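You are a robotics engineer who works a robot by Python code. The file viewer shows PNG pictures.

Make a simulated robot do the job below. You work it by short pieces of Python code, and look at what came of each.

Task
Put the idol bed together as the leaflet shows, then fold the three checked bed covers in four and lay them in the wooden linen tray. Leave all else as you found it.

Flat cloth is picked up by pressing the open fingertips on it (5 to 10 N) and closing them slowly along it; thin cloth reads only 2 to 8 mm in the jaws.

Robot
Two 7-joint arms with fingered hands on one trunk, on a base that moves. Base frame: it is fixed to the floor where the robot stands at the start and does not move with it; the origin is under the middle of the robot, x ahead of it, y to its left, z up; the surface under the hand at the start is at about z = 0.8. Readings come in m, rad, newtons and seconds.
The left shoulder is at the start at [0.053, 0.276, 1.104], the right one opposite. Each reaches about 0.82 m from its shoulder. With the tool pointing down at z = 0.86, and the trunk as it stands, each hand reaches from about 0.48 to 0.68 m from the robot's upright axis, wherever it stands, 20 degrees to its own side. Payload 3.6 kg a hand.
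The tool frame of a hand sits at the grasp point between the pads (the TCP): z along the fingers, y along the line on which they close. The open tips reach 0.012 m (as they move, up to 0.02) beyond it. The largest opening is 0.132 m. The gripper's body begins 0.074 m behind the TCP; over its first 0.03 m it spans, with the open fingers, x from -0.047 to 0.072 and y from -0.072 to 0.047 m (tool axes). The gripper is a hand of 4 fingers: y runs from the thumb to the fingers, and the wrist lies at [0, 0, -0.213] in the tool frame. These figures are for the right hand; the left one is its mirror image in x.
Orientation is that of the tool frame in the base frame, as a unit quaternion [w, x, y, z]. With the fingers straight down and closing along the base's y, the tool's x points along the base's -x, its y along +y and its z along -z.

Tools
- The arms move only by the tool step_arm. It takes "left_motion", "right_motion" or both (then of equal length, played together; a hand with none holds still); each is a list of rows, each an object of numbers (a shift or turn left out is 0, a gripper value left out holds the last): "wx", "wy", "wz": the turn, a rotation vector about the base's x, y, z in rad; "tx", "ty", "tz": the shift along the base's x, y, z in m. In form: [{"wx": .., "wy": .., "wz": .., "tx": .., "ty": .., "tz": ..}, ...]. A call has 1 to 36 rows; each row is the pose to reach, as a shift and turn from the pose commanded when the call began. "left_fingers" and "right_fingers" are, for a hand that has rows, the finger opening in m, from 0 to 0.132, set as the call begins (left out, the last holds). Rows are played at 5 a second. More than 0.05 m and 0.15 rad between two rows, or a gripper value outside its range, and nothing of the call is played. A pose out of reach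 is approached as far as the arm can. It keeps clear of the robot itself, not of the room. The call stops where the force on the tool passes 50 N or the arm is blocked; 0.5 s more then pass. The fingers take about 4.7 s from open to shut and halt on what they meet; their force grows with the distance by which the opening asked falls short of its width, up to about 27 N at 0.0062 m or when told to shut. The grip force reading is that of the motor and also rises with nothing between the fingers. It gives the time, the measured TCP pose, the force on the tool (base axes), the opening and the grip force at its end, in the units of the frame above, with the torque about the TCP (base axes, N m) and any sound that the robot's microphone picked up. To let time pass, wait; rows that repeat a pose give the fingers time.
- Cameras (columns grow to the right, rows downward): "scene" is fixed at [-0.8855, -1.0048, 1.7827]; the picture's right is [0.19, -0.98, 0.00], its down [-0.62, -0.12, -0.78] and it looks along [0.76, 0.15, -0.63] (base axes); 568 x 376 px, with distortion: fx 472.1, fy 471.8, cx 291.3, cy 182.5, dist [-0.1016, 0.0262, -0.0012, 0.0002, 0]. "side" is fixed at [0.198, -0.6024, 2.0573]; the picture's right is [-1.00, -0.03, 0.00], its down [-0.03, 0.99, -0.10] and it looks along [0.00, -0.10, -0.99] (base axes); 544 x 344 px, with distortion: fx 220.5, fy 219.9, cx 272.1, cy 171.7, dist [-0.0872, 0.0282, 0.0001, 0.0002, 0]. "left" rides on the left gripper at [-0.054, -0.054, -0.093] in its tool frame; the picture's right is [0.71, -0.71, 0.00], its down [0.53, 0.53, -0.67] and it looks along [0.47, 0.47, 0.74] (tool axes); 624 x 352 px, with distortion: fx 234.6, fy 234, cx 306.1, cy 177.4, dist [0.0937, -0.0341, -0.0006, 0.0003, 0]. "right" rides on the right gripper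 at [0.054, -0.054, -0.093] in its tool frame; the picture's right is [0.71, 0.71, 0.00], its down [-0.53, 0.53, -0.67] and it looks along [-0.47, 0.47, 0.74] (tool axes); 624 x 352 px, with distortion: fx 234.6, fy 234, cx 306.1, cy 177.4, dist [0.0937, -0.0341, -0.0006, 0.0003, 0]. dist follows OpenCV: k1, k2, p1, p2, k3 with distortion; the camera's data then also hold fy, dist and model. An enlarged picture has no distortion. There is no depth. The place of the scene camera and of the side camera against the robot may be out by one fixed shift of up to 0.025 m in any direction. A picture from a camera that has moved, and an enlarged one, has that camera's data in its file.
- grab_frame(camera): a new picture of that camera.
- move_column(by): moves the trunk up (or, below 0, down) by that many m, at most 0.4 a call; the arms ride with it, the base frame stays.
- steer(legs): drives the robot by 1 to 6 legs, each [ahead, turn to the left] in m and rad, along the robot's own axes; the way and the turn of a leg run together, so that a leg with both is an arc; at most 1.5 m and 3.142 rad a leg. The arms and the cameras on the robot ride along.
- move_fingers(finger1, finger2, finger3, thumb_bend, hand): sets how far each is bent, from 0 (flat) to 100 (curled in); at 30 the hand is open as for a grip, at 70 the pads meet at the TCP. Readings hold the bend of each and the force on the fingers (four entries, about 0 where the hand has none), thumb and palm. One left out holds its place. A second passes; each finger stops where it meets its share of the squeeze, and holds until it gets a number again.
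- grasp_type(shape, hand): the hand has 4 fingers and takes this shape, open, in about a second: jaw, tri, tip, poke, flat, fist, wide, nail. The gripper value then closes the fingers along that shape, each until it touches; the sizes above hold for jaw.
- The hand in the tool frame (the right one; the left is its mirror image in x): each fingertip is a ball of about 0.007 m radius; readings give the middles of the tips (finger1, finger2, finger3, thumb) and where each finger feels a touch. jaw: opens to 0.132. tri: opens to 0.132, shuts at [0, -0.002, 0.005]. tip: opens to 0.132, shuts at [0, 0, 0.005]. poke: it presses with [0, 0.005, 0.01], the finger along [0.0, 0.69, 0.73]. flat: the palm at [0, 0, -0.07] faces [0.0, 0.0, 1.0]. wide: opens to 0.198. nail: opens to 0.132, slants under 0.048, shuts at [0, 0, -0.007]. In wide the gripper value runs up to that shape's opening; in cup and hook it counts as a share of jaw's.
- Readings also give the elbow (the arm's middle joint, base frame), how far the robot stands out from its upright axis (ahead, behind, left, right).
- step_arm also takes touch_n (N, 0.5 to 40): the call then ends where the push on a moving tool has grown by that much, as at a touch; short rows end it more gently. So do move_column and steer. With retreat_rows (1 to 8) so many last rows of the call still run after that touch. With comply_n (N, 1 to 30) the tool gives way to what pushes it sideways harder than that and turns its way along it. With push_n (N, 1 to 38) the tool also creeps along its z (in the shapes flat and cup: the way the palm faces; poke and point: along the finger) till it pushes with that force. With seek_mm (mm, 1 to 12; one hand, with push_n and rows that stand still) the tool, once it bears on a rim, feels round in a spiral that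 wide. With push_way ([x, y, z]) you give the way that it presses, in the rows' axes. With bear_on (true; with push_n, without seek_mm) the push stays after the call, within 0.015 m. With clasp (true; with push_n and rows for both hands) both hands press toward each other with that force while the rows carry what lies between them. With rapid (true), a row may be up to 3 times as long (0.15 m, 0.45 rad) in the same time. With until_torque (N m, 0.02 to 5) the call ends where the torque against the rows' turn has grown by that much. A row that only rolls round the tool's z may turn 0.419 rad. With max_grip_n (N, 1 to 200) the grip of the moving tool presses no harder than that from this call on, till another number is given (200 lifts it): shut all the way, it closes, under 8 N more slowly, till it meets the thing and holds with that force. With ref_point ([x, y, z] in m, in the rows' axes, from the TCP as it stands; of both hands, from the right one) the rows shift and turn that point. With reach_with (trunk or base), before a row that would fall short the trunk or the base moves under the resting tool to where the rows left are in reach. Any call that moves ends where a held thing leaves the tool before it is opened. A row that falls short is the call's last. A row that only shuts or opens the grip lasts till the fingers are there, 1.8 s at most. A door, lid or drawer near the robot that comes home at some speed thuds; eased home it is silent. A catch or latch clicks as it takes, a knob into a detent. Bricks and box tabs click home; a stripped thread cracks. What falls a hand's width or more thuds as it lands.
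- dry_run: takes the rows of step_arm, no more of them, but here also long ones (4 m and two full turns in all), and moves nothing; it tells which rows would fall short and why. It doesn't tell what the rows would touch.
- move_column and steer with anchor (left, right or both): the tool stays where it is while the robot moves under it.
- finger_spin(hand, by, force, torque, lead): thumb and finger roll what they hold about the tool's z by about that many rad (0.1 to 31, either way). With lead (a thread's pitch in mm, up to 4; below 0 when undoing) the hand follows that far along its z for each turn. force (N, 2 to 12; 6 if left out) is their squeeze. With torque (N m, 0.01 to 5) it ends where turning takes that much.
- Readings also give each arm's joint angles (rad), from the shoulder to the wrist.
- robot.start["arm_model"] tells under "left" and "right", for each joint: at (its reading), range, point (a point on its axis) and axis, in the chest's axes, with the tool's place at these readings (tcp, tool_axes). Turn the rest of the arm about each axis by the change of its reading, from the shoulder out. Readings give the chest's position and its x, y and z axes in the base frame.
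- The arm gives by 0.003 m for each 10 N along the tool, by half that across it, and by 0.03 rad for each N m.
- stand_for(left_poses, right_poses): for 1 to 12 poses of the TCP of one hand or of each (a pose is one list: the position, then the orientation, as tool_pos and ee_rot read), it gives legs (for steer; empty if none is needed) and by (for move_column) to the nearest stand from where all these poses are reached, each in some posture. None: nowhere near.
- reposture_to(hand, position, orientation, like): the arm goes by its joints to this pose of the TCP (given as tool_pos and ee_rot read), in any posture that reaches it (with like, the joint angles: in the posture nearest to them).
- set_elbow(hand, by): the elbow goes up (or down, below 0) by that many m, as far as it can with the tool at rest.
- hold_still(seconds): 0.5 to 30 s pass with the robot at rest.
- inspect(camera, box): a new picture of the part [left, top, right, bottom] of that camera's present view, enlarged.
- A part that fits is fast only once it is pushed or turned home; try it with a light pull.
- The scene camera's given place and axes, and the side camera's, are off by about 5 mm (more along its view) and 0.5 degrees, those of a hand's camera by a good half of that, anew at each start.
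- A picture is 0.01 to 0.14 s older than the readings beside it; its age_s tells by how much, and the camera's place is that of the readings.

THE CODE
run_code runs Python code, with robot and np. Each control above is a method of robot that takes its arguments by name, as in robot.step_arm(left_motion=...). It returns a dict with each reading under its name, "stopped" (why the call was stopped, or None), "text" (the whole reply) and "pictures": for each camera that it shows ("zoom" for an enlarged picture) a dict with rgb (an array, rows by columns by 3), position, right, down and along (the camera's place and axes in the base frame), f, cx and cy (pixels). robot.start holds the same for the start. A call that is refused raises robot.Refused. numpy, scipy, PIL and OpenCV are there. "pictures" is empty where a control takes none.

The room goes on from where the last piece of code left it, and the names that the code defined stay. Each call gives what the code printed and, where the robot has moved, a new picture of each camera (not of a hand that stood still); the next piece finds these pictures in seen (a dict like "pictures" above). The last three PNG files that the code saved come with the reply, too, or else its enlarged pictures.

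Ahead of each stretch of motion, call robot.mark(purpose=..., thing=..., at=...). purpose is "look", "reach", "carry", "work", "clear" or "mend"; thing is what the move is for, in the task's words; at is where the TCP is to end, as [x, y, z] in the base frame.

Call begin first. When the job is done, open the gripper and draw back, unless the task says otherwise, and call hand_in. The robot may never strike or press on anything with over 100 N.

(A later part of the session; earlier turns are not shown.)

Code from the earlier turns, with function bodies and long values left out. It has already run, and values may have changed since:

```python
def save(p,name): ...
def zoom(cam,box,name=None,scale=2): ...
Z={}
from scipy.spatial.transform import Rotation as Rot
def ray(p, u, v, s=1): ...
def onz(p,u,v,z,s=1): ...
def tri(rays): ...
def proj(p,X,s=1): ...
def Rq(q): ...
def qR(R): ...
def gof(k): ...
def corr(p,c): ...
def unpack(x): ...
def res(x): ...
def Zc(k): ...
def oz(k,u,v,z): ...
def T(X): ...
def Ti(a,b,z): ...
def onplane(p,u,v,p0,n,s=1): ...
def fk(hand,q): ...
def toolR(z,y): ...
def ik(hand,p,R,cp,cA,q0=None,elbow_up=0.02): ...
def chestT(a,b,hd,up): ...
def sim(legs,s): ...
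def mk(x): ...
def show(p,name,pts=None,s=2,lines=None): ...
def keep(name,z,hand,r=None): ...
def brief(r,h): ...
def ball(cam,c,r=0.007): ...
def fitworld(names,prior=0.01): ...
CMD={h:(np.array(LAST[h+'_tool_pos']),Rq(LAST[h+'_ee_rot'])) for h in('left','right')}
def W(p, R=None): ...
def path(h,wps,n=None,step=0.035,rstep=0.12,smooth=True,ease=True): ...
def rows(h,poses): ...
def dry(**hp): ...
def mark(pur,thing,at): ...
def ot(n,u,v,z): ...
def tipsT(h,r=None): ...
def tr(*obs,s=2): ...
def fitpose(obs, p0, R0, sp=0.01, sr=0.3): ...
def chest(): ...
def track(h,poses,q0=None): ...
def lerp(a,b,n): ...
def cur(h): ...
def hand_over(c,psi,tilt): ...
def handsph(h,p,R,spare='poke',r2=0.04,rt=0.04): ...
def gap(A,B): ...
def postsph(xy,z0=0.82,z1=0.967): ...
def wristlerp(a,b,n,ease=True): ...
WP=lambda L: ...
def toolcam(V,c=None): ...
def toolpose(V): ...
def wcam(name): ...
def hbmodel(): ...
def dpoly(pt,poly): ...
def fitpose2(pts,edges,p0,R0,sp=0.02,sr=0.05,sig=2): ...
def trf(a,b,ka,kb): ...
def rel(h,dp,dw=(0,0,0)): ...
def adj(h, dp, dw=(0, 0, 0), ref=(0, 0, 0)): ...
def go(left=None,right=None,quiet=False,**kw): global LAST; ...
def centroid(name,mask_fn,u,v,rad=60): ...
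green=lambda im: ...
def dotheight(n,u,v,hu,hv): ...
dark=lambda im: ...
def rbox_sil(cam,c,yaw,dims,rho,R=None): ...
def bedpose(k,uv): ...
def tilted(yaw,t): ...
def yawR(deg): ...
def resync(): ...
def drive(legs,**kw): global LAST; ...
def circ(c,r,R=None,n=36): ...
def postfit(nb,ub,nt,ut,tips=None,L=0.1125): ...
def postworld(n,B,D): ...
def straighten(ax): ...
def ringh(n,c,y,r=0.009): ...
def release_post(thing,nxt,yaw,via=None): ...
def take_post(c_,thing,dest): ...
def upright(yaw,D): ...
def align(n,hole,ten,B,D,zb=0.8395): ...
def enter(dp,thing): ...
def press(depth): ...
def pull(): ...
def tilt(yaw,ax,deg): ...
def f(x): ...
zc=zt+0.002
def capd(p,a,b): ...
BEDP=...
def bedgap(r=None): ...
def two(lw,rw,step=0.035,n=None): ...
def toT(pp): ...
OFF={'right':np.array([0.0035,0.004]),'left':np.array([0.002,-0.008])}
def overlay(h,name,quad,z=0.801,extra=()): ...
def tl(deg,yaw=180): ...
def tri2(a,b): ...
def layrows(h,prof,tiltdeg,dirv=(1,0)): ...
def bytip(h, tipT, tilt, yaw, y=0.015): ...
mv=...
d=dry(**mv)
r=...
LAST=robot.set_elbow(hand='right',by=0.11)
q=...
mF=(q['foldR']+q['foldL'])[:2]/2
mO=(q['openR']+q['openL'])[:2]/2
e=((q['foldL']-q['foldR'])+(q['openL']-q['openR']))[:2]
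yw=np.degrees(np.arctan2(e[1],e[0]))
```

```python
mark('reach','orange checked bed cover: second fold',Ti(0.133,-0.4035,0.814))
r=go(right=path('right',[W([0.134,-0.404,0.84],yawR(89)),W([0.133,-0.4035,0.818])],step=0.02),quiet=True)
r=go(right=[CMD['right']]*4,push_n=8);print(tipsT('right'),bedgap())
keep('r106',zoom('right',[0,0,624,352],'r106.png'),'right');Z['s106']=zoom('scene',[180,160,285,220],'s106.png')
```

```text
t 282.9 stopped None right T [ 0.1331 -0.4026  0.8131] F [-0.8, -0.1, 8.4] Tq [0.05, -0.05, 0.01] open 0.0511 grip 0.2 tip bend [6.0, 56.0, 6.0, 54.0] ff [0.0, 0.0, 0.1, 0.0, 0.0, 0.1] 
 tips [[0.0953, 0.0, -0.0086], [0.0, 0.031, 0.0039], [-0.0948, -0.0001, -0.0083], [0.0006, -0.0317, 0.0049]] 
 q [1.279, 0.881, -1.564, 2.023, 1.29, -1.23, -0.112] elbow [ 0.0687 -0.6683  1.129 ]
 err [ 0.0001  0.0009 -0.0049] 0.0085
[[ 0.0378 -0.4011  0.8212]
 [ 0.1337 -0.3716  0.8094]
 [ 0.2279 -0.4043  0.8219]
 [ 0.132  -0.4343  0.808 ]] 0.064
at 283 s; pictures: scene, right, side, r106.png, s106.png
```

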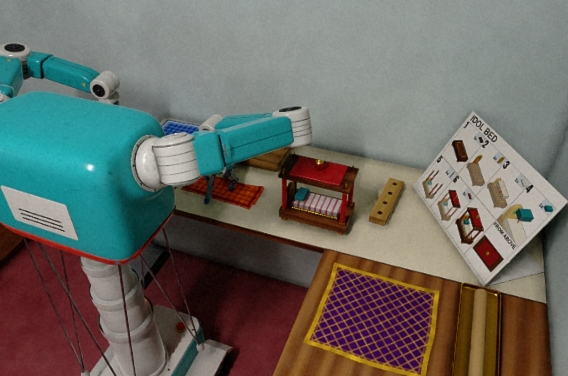

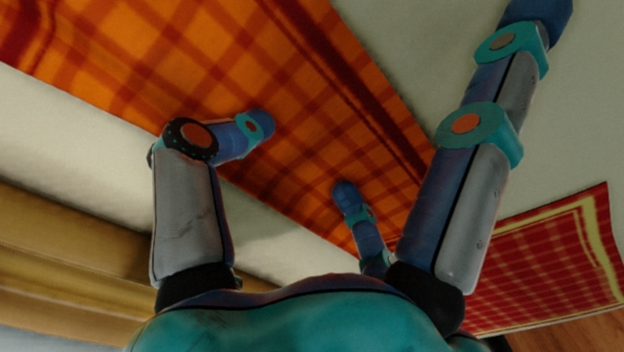

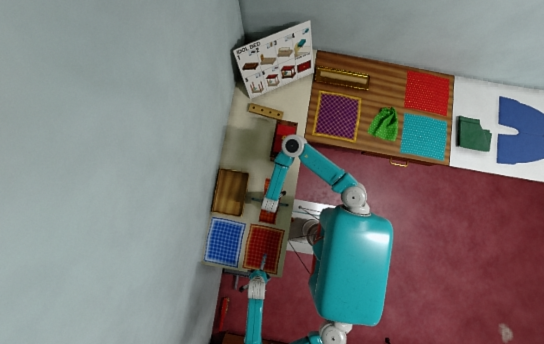

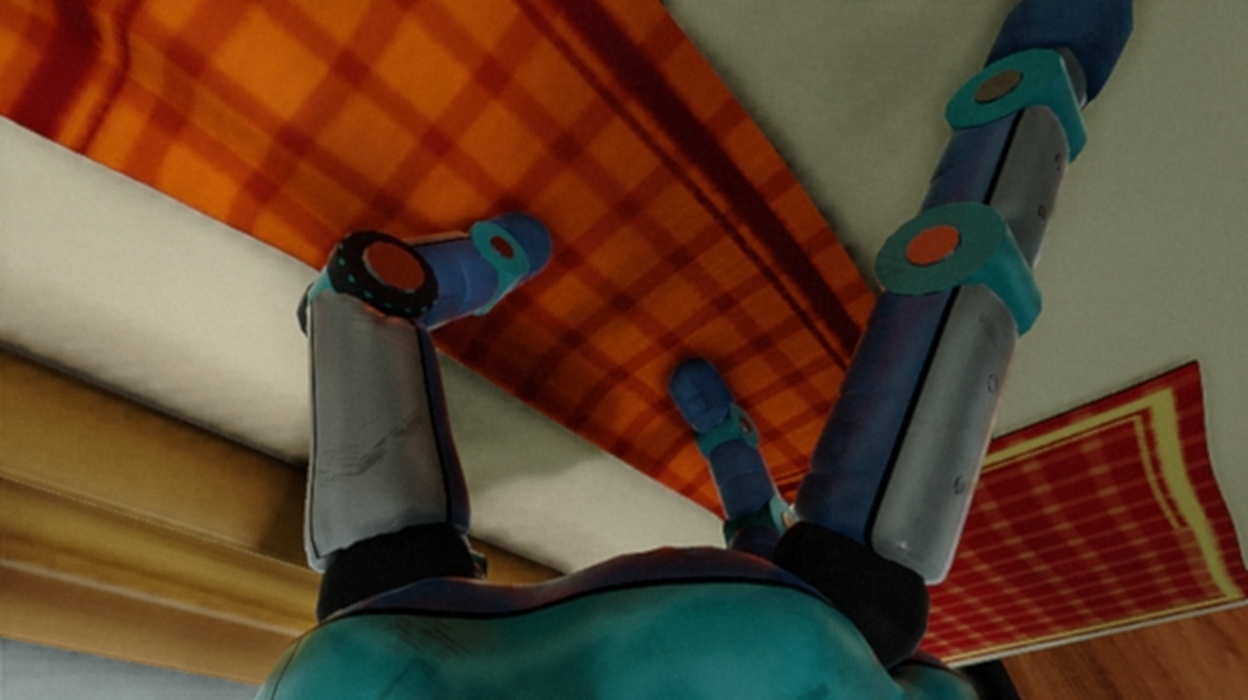

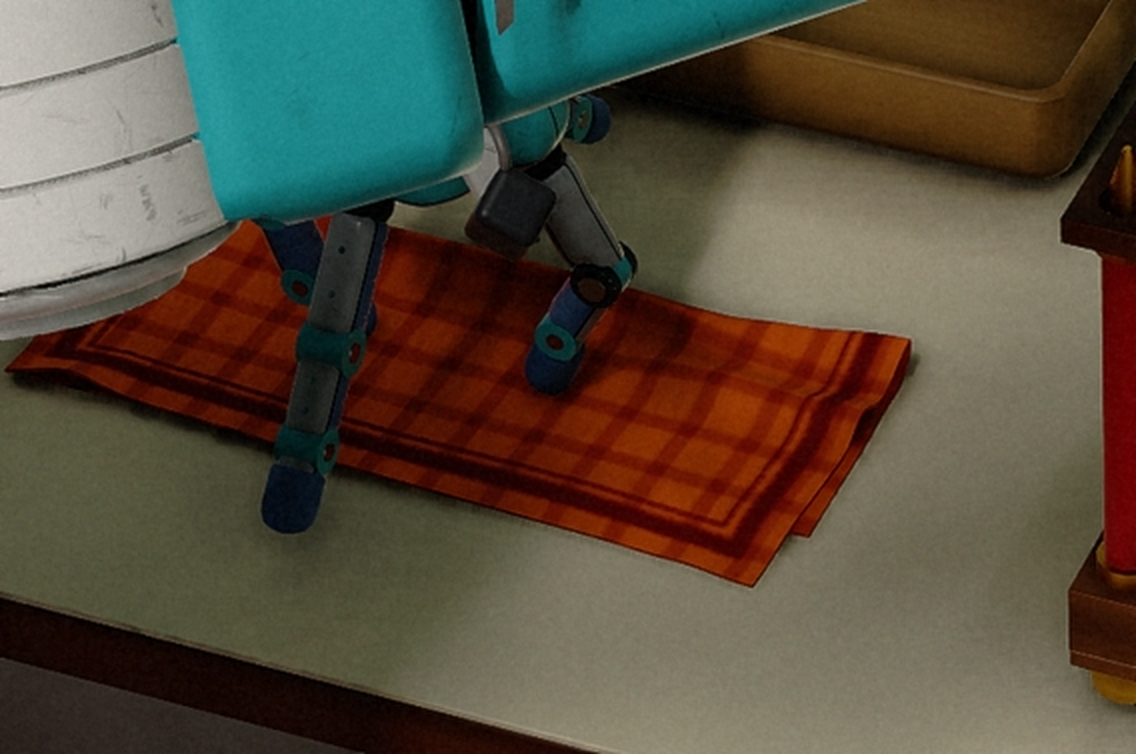

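```python
mark('work','orange checked bed cover: second fold',CMD['right'][0])
r=go(right=[CMD['right']]*9,push_n=8,right_fingers=0.0)
keep('r107',zoom('right',[100,0,520,236],'r107.png'),'right');Z['s107']=zoom('scene',[180,160,285,220],'s107.png');keep('l107',zoom('left',[470,180,624,300],'l107.png'),'left')
```

```text
t 287.5 stopped None right T [ 0.134  -0.4033  0.8132] F [-0.7, -0.3, 7.6] Tq [-0.03, -0.04, 0.0] open 0.002 grip 26.9 tip bend [27.0, 69.0, 19.0, 70.0] ff [0.0, 0.0, 0.0, 0.0, 0.0, 0.0] 
 tips [[0.0761, 0.0, 0.0041], [0.0007, 0.0088, 0.0048], [-0.0813, -0.0002, 0.0009], [0.0001, -0.0039, 0.0046]] 
 q [1.279, 0.881, -1.562, 2.021, 1.292, -1.232, -0.113] elbow [ 0.0687 -0.6683  1.129 ]
 err [ 0.0009 -0.0007  0.0001] 0.0085
at 288 s; pictures: scene, right, side, r107.png, s107.png, l107.png
```

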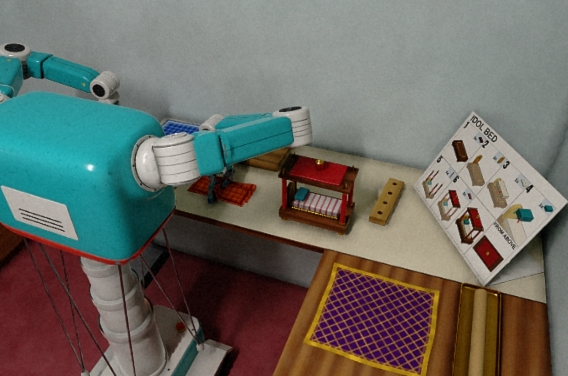

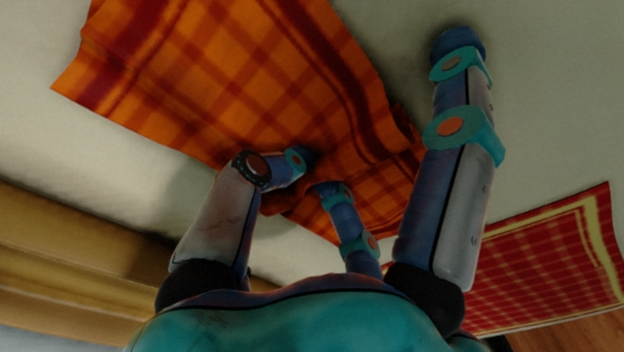

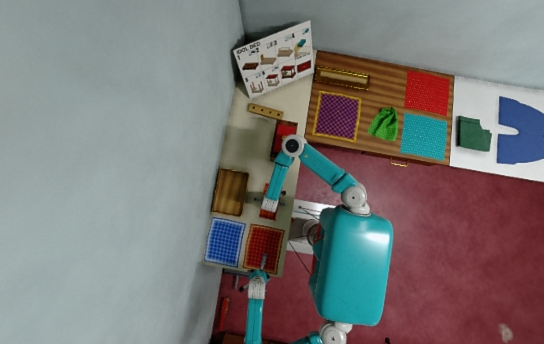

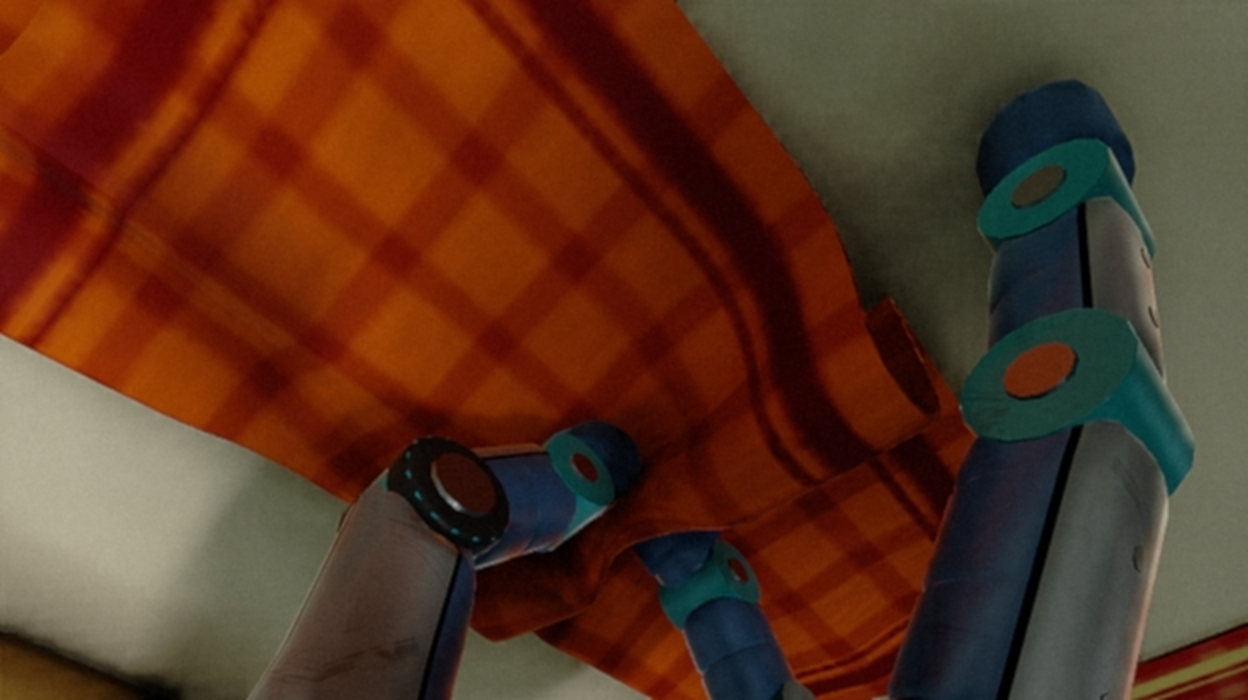

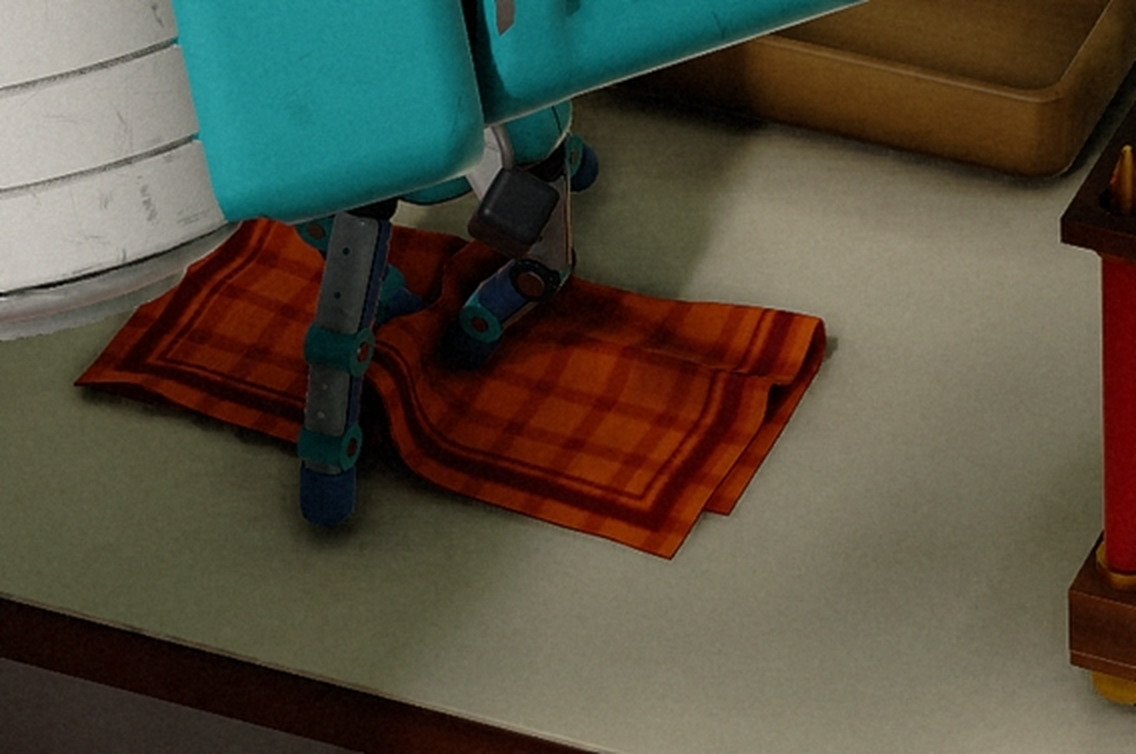

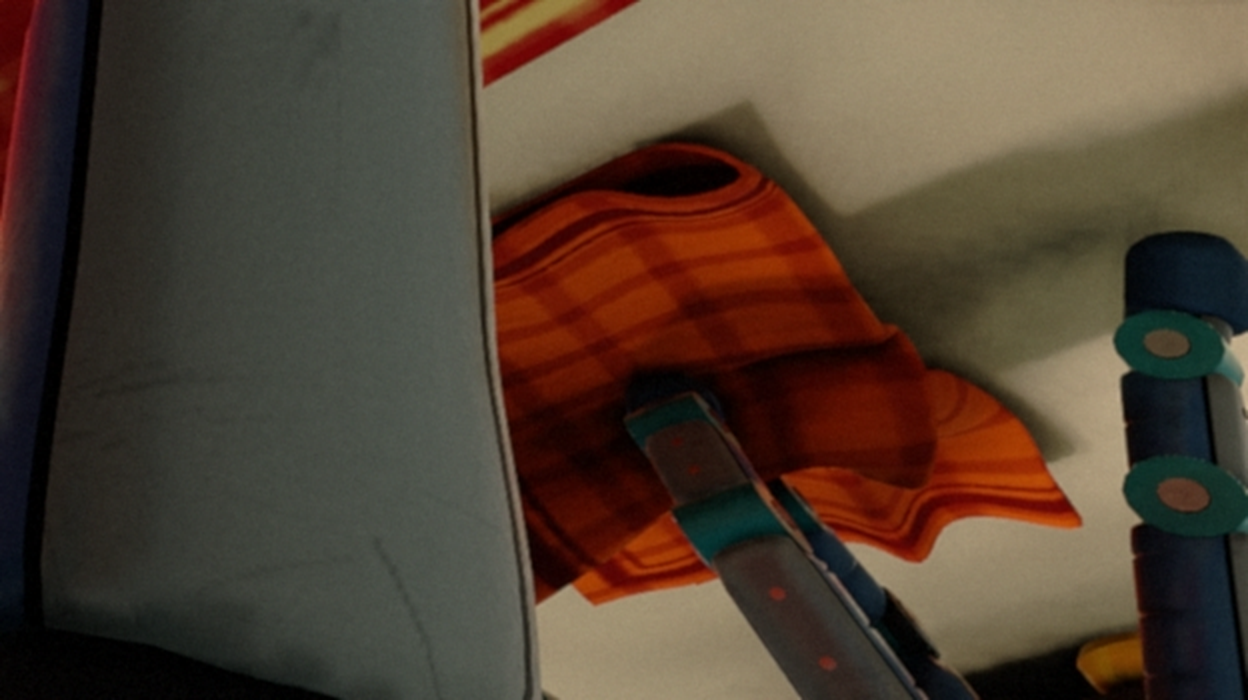

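```python
mark('carry','orange checked bed cover',Ti(0.345,-0.44,0.86))
r=go(right=path('right',[W([0.134,-0.4033,0.87]),W([0.15,-0.405,0.96],yawR(90))],step=0.02));resync()
keep('r108',zoom('right',[100,0,520,236],'r108.png'),'right');Z['s108']=zoom('scene',[180,130,285,220],'s108.png');keep('l108',zoom('left',[440,170,624,352],'l108.png'),'left')
```

```text
t 289.8 stopped None right T [ 0.149  -0.4056  0.9568] F [-0.3, 0.2, -0.7] Tq [-0.04, -0.07, -0.01] open 0.002 grip 27.3 tip bend [28.0, 69.0, 18.0, 70.0] ff [0.1, 0.0, 0.0, 0.1, 0.0, 0.0] 
 tips [[0.0751, 0.0001, 0.0047], [0.0007, 0.0088, 0.0048], [-0.0835, -0.0002, 0.0001], [0.0001, -0.0039, 0.0046]] 
 q [1.508, 1.011, -1.386, 2.082, 1.632, -1.415, -0.204] elbow [ 0.0613 -0.6796  1.213 ]
 err [-0.001  -0.0006 -0.0032] 0.0072
at 291 s; pictures: scene, right, side, r108.png, s108.png, l108.png
```

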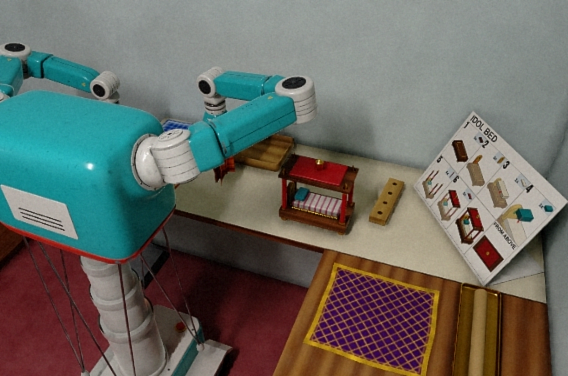

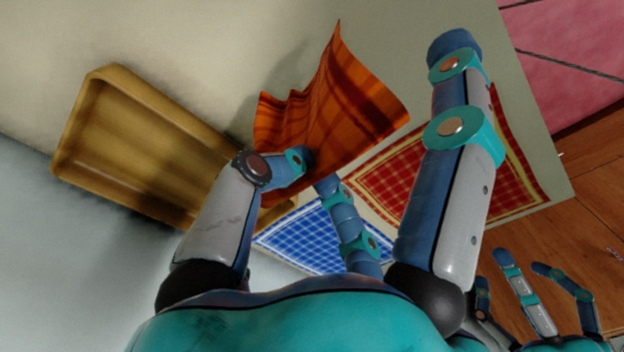

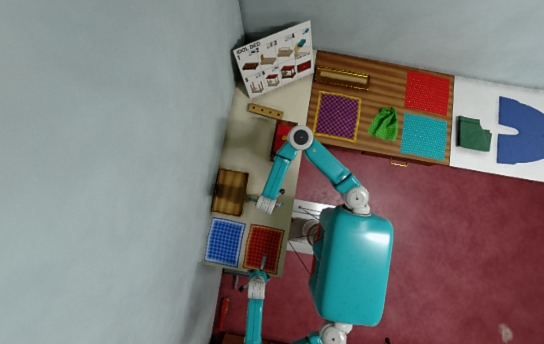

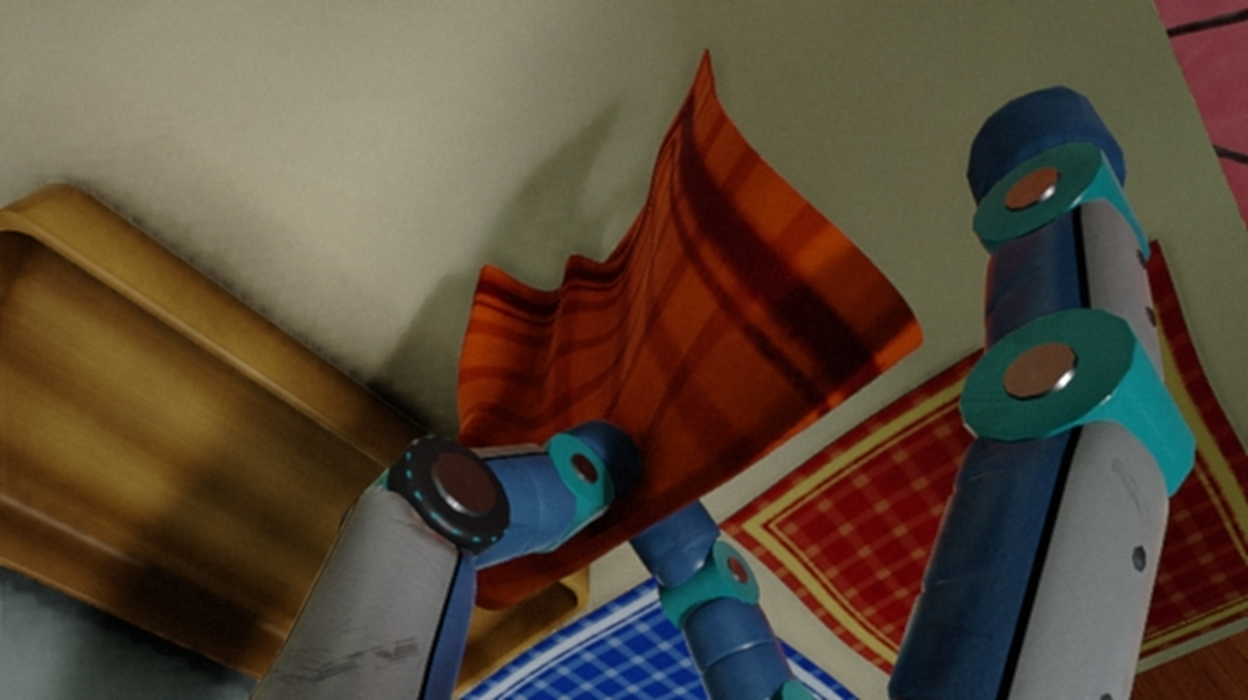

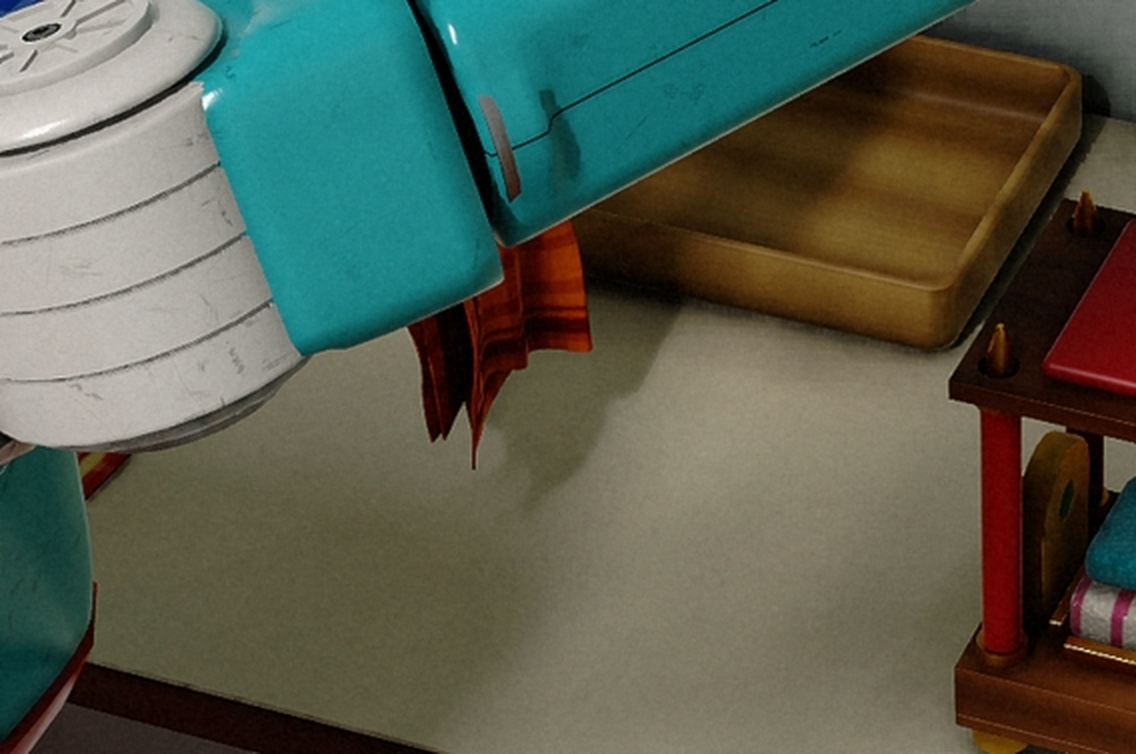

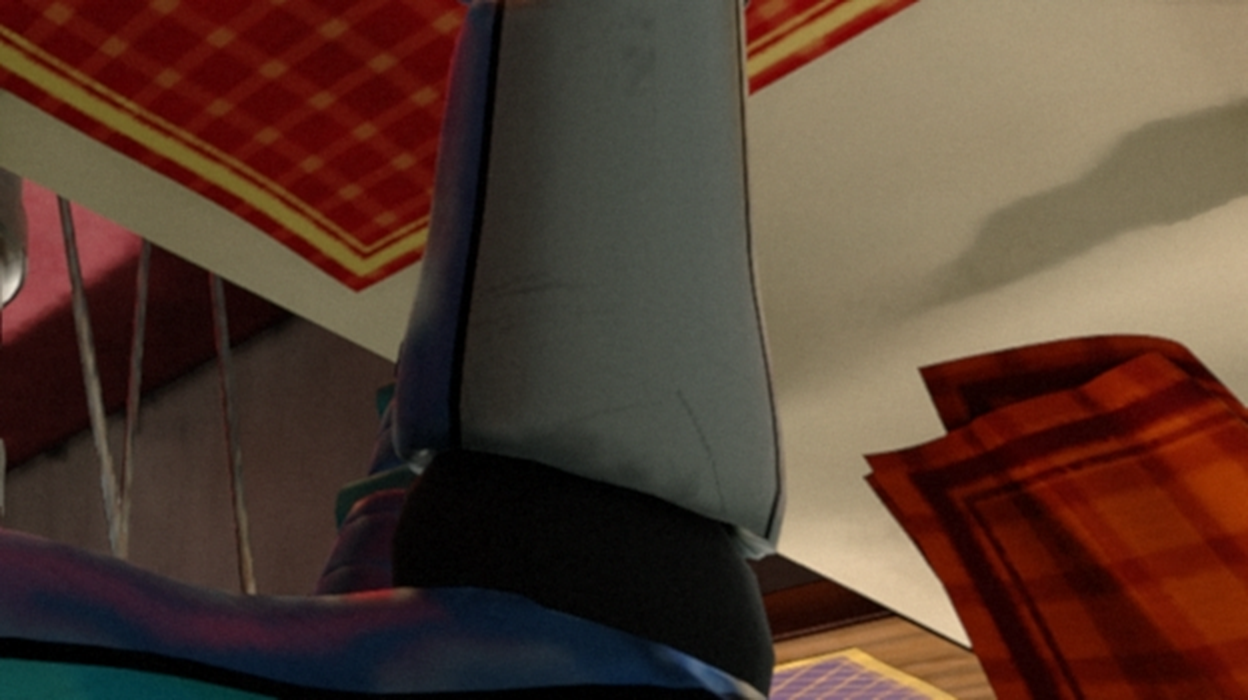

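```python
p0=T(LAST['right_tool_pos'])-np.r_[OFF['right'],0.003]
for n,a,b in (('lead fold',('r108',485,265),('s108',592,351)),('lead open',('r108',707,50),('s108',474,470)),('trail open',('l108',864,455),('s108',431,442)),('lead inner',('l108',919,368),('s108',466,402))):
    x,e=tri2(a,b);print(n,x,x-p0,e)
Z['t108']=zoom('side',[205,160,295,225],'t108.png');keep('l109',zoom('left',[500,230,624,352],'l109.png'),'left')
```

```text
lead fold [ 0.1868 -0.4283  0.8307] [ 0.0414 -0.0186 -0.1231] 0.0014
lead open [ 0.1    -0.4225  0.8373] [-0.0455 -0.0129 -0.1165] 0.0001
trail open [ 0.1024 -0.4075  0.8491] [-0.0431  0.0021 -0.1047] 0.0041
lead inner [ 0.1353 -0.4012  0.8364] [-0.0102  0.0084 -0.1174] 0.0009
at 291 s; pictures: t108.png, l109.png
```

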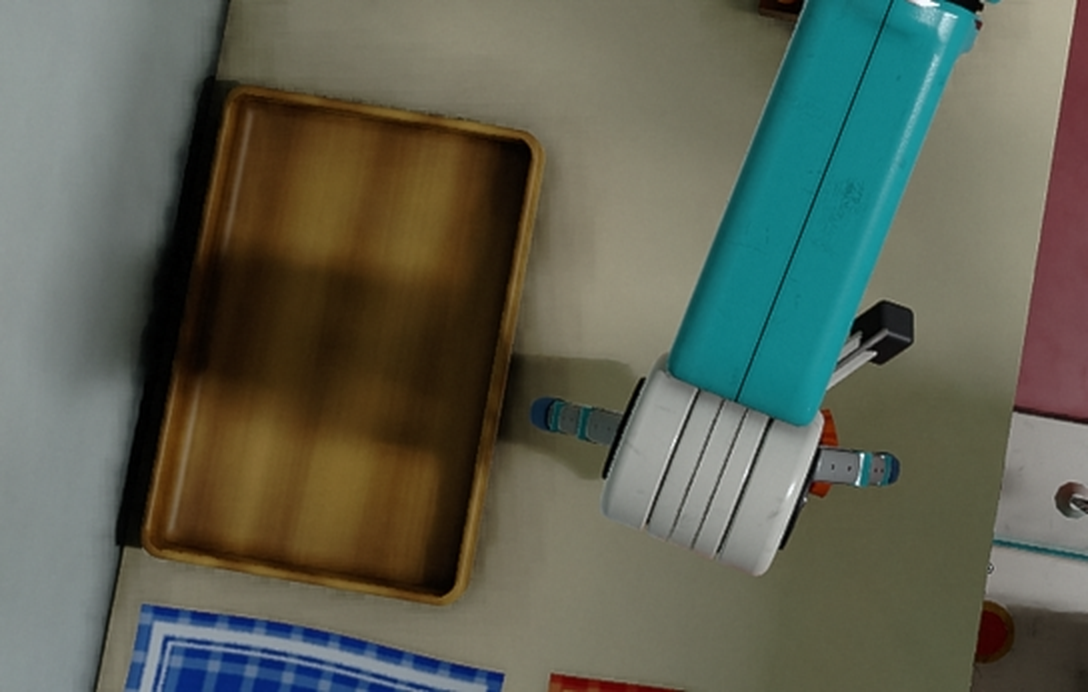

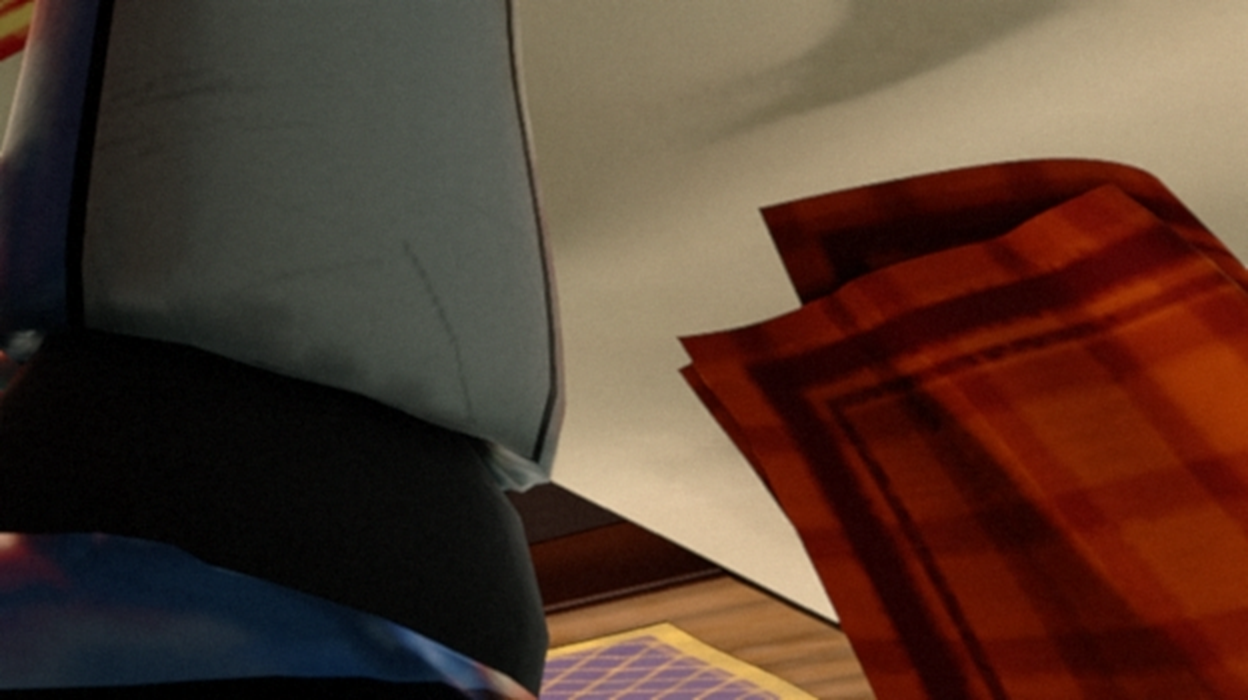

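```python
def tp(a,b,z,tilt,yaw=90): return W([a,b,z],yawR(yaw)*Rot.from_rotvec([np.radians(tilt),0,0]))
print(toT(tp(0.3,-0.4,0.9,30))[1].apply([0,0,1]))
AT=0.342
carry=path('right',[tp(0.22,-0.403,0.972,10),tp(0.31,-0.402,0.968,24),tp(AT,-0.402,0.95,30),tp(AT,-0.406,0.93,32)],step=0.025)
lay=[tp(AT,b,z,t) for b,z,t in((-0.418,0.919,33),(-0.435,0.911,34),(-0.453,0.901,35),(-0.469,0.889,36),(-0.483,0.876,37),(-0.494,0.864,38),(-0.501,0.855,39),(-0.504,0.851,40))]
d=dry(right=carry+lay)
for (q,e,er,el),pp in zip(track('right',[toT(x) for x in carry+lay]),carry+lay):
    p,R=toT(pp);w=p+R.apply([0,0,-0.213]);S=handsph('right',p,R,'tip',0.007,0.007)
    print(np.round(p,3),round(e,3),np.round(el,2),round(min(capd(x,el,w) for x in BEDP)-0.06,3),'wall',round(0.459-(S[0][:,0]+S[1]).max(),3),'low',round((S[0][:,2]-S[1]).min(),3))
```

```text
[-0.    -0.5   -0.866]
every row is in reach
right fingertips at the last pose, as now bent (base frame): [[0.336, -0.683, 0.848], [0.411, -0.687, 0.841], [0.493, -0.703, 0.85], [0.41, -0.696, 0.85]]
[ 0.167 -0.405  0.963] 0.0 [ 0.07 -0.67  1.22] 0.159 wall 0.187 low 0.948
[ 0.187 -0.404  0.968] 0.0 [ 0.08 -0.65  1.22] 0.166 wall 0.167 low 0.953
[ 0.208 -0.403  0.971] 0.0 [ 0.09 -0.63  1.22] 0.173 wall 0.146 low 0.956
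[ 0.232 -0.403  0.972] 0.0 [ 0.1  -0.61  1.22] 0.179 wall 0.122 low 0.957
[ 0.258 -0.402  0.971] 0.0 [ 0.1  -0.59  1.22] 0.182 wall 0.096 low 0.956
[ 0.283 -0.402  0.97 ] 0.0 [ 0.11 -0.56  1.22] 0.185 wall 0.071 low 0.954
[ 0.306 -0.402  0.968] 0.0 [ 0.12 -0.53  1.21] 0.19 wall 0.048 low 0.952
[ 0.33  -0.401  0.962] 0.0 [ 0.12 -0.5   1.2 ] 0.196 wall 0.024 low 0.945
[ 0.342 -0.402  0.949] 0.0 [ 0.12 -0.47  1.19] 0.198 wall 0.012 low 0.932
[ 0.342 -0.406  0.93 ] 0.0 [ 0.12 -0.46  1.17] 0.192 wall 0.012 low 0.913
[ 0.342 -0.418  0.919] 0.0 [ 0.12 -0.47  1.17] 0.184 wall 0.012 low 0.902
[ 0.342 -0.435  0.911] 0.0 [ 0.12 -0.48  1.17] 0.174 wall 0.012 low 0.894
[ 0.342 -0.453  0.901] 0.0 [ 0.12 -0.49  1.16] 0.164 wall 0.012 low 0.884
[ 0.342 -0.469  0.889] 0.0 [ 0.12 -0.5   1.16] 0.155 wall 0.012 low 0.872
[ 0.342 -0.483  0.876] 0.0 [ 0.12 -0.51  1.15] 0.146 wall 0.012 low 0.859
[ 0.342 -0.494  0.864] 0.0 [ 0.12 -0.51  1.14] 0.138 wall 0.012 low 0.847
[ 0.342 -0.501  0.855] 0.0 [ 0.12 -0.51  1.13] 0.133 wall 0.012 low 0.838
[ 0.342 -0.504  0.851] 0.0 [ 0.12 -0.51  1.13] 0.132 wall 0.012 low 0.834
at 291 s; pictures: scene, side
```

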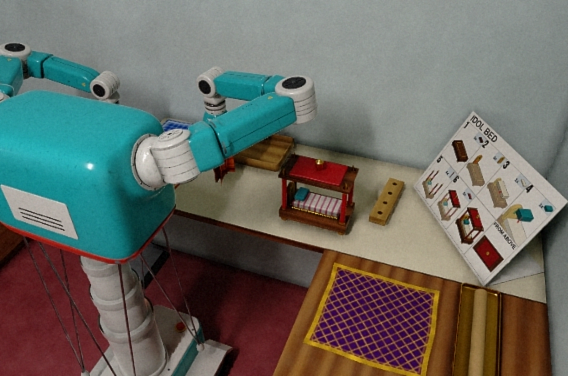

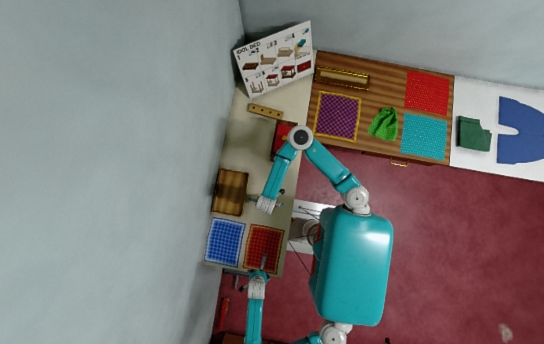

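```python
def tp(a,b,z,tilt,yaw=90): return W([a,b,z],yawR(yaw)*Rot.from_rotvec([np.radians(-tilt),0,0]))   # + = fingers point to +y, wrist leads to -y
carry=path('right',[tp(0.22,-0.403,0.972,10),tp(0.31,-0.402,0.968,24),tp(AT,-0.402,0.95,30),tp(AT,-0.406,0.93,32)],step=0.025)
lay=[tp(AT,b,z,t) for b,z,t in((-0.418,0.919,33),(-0.435,0.911,34),(-0.453,0.901,35),(-0.469,0.889,36),(-0.483,0.876,37),(-0.494,0.864,38),(-0.501,0.855,39),(-0.504,0.851,40))]
d=dry(right=carry+lay)
def chk(poses,every=2):
    m=[]
    for i,((q,e,er,el),pp) in enumerate(zip(track('right',[toT(x) for x in poses]),poses)):
        p,R=toT(pp);w=p+R.apply([0,0,-0.213]);S=handsph('right',p,R,'tip',0.007,0.007);g=min(capd(x,el,w) for x in BEDP)-0.06;m.append(g)
        if i%every==0 or i==len(poses)-1: print(np.round(p,3),round(e,3),np.round(el,2),'bed',round(g,3),'wall',round(0.459-(S[0][:,0]+S[1]).max(),3),'low',round((S[0][:,2]-S[1]).min(),3))
    return min(m)
g=chk(carry+lay)
if 'every row is in reach' in d['text'] and g>0.03:
    r=go(right=carry);print(bedgap())
    keep('r110',zoom('right',[100,0,520,236],'r110.png'),'right');Z['s110']=zoom('scene',[210,110,310,180],'s110.png');Z['t110']=zoom('side',[205,160,295,225],'t110.png')
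```

```text
every row is in reach
right fingertips at the last pose, as now bent (base frame): [[0.337, -0.678, 0.848], [0.412, -0.681, 0.853], [0.493, -0.702, 0.85], [0.411, -0.691, 0.845]]
[ 0.167 -0.405  0.963] 0.0 [ 0.06 -0.68  1.21] bed 0.153 wall 0.187 low 0.948
[ 0.208 -0.403  0.971] 0.0 [ 0.06 -0.68  1.2 ] bed 0.147 wall 0.146 low 0.956
[ 0.258 -0.402  0.971] 0.0 [ 0.07 -0.68  1.19] bed 0.132 wall 0.096 low 0.956
[ 0.306 -0.402  0.968] 0.0 [ 0.08 -0.66  1.17] bed 0.117 wall 0.048 low 0.952
[ 0.342 -0.402  0.949] 0.0 [ 0.08 -0.64  1.14] bed 0.101 wall 0.012 low 0.932
[ 0.342 -0.418  0.919] 0.0 [ 0.08 -0.65  1.12] bed 0.074 wall 0.012 low 0.902
[ 0.342 -0.453  0.901] 0.0 [ 0.07 -0.66  1.11] bed 0.055 wall 0.012 low 0.884
[ 0.342 -0.483  0.876] 0.0 [ 0.06 -0.67  1.1 ] bed 0.034 wall 0.012 low 0.859
[ 0.342 -0.501  0.855] 0.0 [ 0.06 -0.66  1.08] bed 0.016 wall 0.012 low 0.838
[ 0.342 -0.504  0.851] 0.0 [ 0.06 -0.66  1.08] bed 0.011 wall 0.012 low 0.834
at 291 s; pictures: scene, side
```

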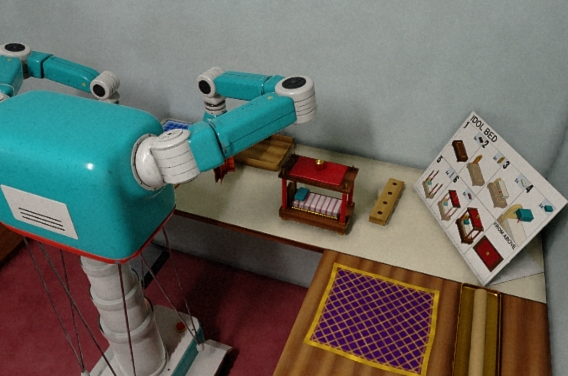

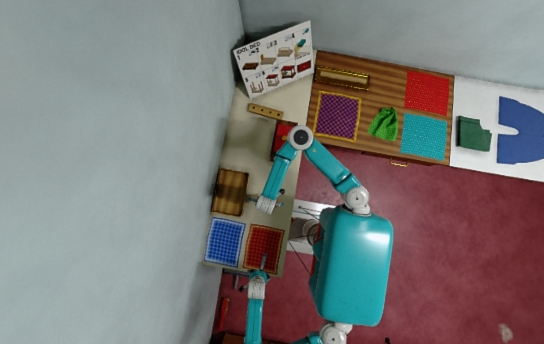

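```python
carry=path('right',[tp(0.23,-0.345,0.968,12),tp(0.315,-0.272,0.962,26),tp(AT,-0.262,0.945,30)],step=0.025)
lay=[tp(AT,b,z,t) for b,z,t in((-0.272,0.941,30),(-0.29,0.937,30),(-0.31,0.931,31),(-0.33,0.922,32),(-0.35,0.909,33),(-0.369,0.894,34),(-0.386,0.879,35),(-0.4,0.866,36),(-0.411,0.857,37),(-0.419,0.852,38),(-0.423,0.851,38))]
d=dry(right=carry+lay);g=chk(carry+lay,3)
print(min(gap(handsph('left',*toT(CMD['left']),'tip',0.04,0.04),handsph('right',*toT(b),'tip',0.01,0.01)) for b in carry))
if 'every row is in reach' in d['text'] and g>0.03:
    mark('carry','orange checked bed cover into the wooden linen tray',lay[-1][0])
    r=go(right=carry);print(bedgap())
    keep('r110',zoom('right',[100,0,520,236],'r110.png'),'right');keep('l110',zoom('left',[440,0,624,200],'l110.png'),'left');Z['t110']=zoom('side',[205,160,295,245],'t110.png')
```

```text
every row is in reach
right fingertips at the last pose, as now bent (base frame): [[0.348, -0.598, 0.848], [0.423, -0.601, 0.852], [0.504, -0.621, 0.85], [0.422, -0.611, 0.845]]
[ 0.163 -0.395  0.96 ] 0.0 [ 0.06 -0.67  1.21] bed 0.152 wall 0.191 low 0.946
[ 0.211 -0.36   0.967] 0.0 [ 0.08 -0.65  1.2 ] bed 0.146 wall 0.143 low 0.952
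[ 0.264 -0.313  0.967] 0.0 [ 0.1  -0.61  1.18] bed 0.138 wall 0.09 low 0.951
[ 0.313 -0.273  0.962] 0.0 [ 0.11 -0.57  1.16] bed 0.124 wall 0.041 low 0.946
[ 0.342 -0.272  0.941] 0.0 [ 0.11 -0.55  1.14] bed 0.111 wall 0.012 low 0.924
[ 0.342 -0.33   0.922] 0.0 [ 0.1  -0.6   1.12] bed 0.083 wall 0.012 low 0.905
[ 0.342 -0.386  0.879] 0.0 [ 0.08 -0.63  1.09] bed 0.046 wall 0.012 low 0.862
[ 0.342 -0.419  0.852] 0.0 [ 0.07 -0.64  1.08] bed 0.017 wall 0.012 low 0.835
[ 0.342 -0.423  0.851] 0.0 [ 0.07 -0.64  1.07] bed 0.015 wall 0.012 low 0.834
0.16159447212145758
at 291 s; pictures: scene, side
```

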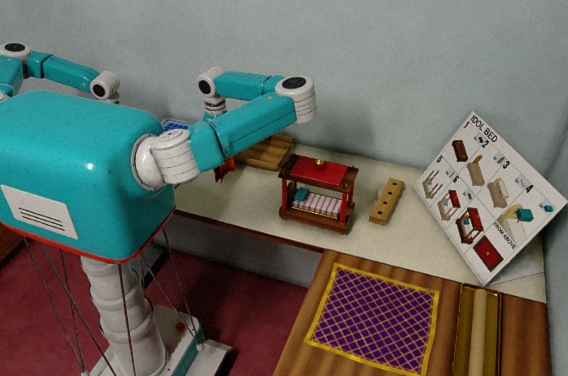

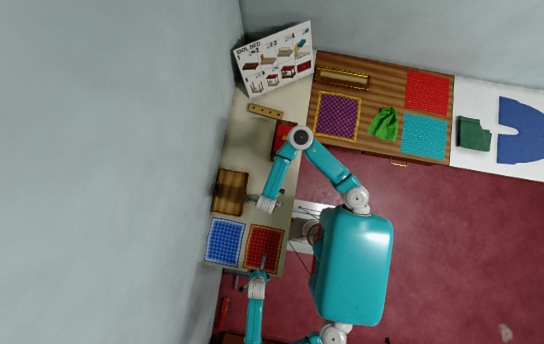

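```python
mark('carry','orange checked bed cover into the wooden linen tray',lay[-1][0])
r=go(right=carry);print(bedgap())
keep('r110',zoom('right',[100,0,520,236],'r110.png'),'right');keep('l110',zoom('left',[440,0,624,200],'l110.png'),'left');Z['t110']=zoom('side',[205,160,295,245],'t110.png')
chk(lay,3)
```

```text
t 293.6 stopped None right T [ 0.3423 -0.2612  0.9443] F [-0.3, -0.5, 0.7] Tq [-0.01, -0.04, -0.01] open 0.002 grip 26.8 tip bend [28.0, 69.0, 18.0, 70.0] ff [0.1, 0.0, 0.0, 0.1, 0.0, 0.0] 
 tips [[0.0751, 0.0001, 0.0047], [0.0007, 0.0088, 0.0048], [-0.0835, -0.0002, 0.0001], [-0.0004, -0.0031, 0.0045]] 
 q [1.415, 0.494, -1.18, 1.011, 1.838, -1.208, -0.878] elbow [ 0.1143 -0.547   1.1369]
 err [ 0.0003  0.0008 -0.0007] 0.0033
0.115
[ 0.342 -0.272  0.941] 0.0 [ 0.11 -0.55  1.13] bed 0.109 wall 0.012 low 0.924
[ 0.342 -0.33   0.922] 0.0 [ 0.1  -0.6   1.12] bed 0.081 wall 0.012 low 0.905
[ 0.342 -0.386  0.879] 0.0 [ 0.08 -0.63  1.09] bed 0.045 wall 0.012 low 0.862
[ 0.342 -0.419  0.852] 0.0 [ 0.07 -0.64  1.07] bed 0.015 wall 0.012 low 0.835
[ 0.342 -0.423  0.851] 0.0 [ 0.07 -0.64  1.07] bed 0.014 wall 0.012 low 0.834
at 294 s; pictures: scene, right, side, r110.png, l110.png, t110.png
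```

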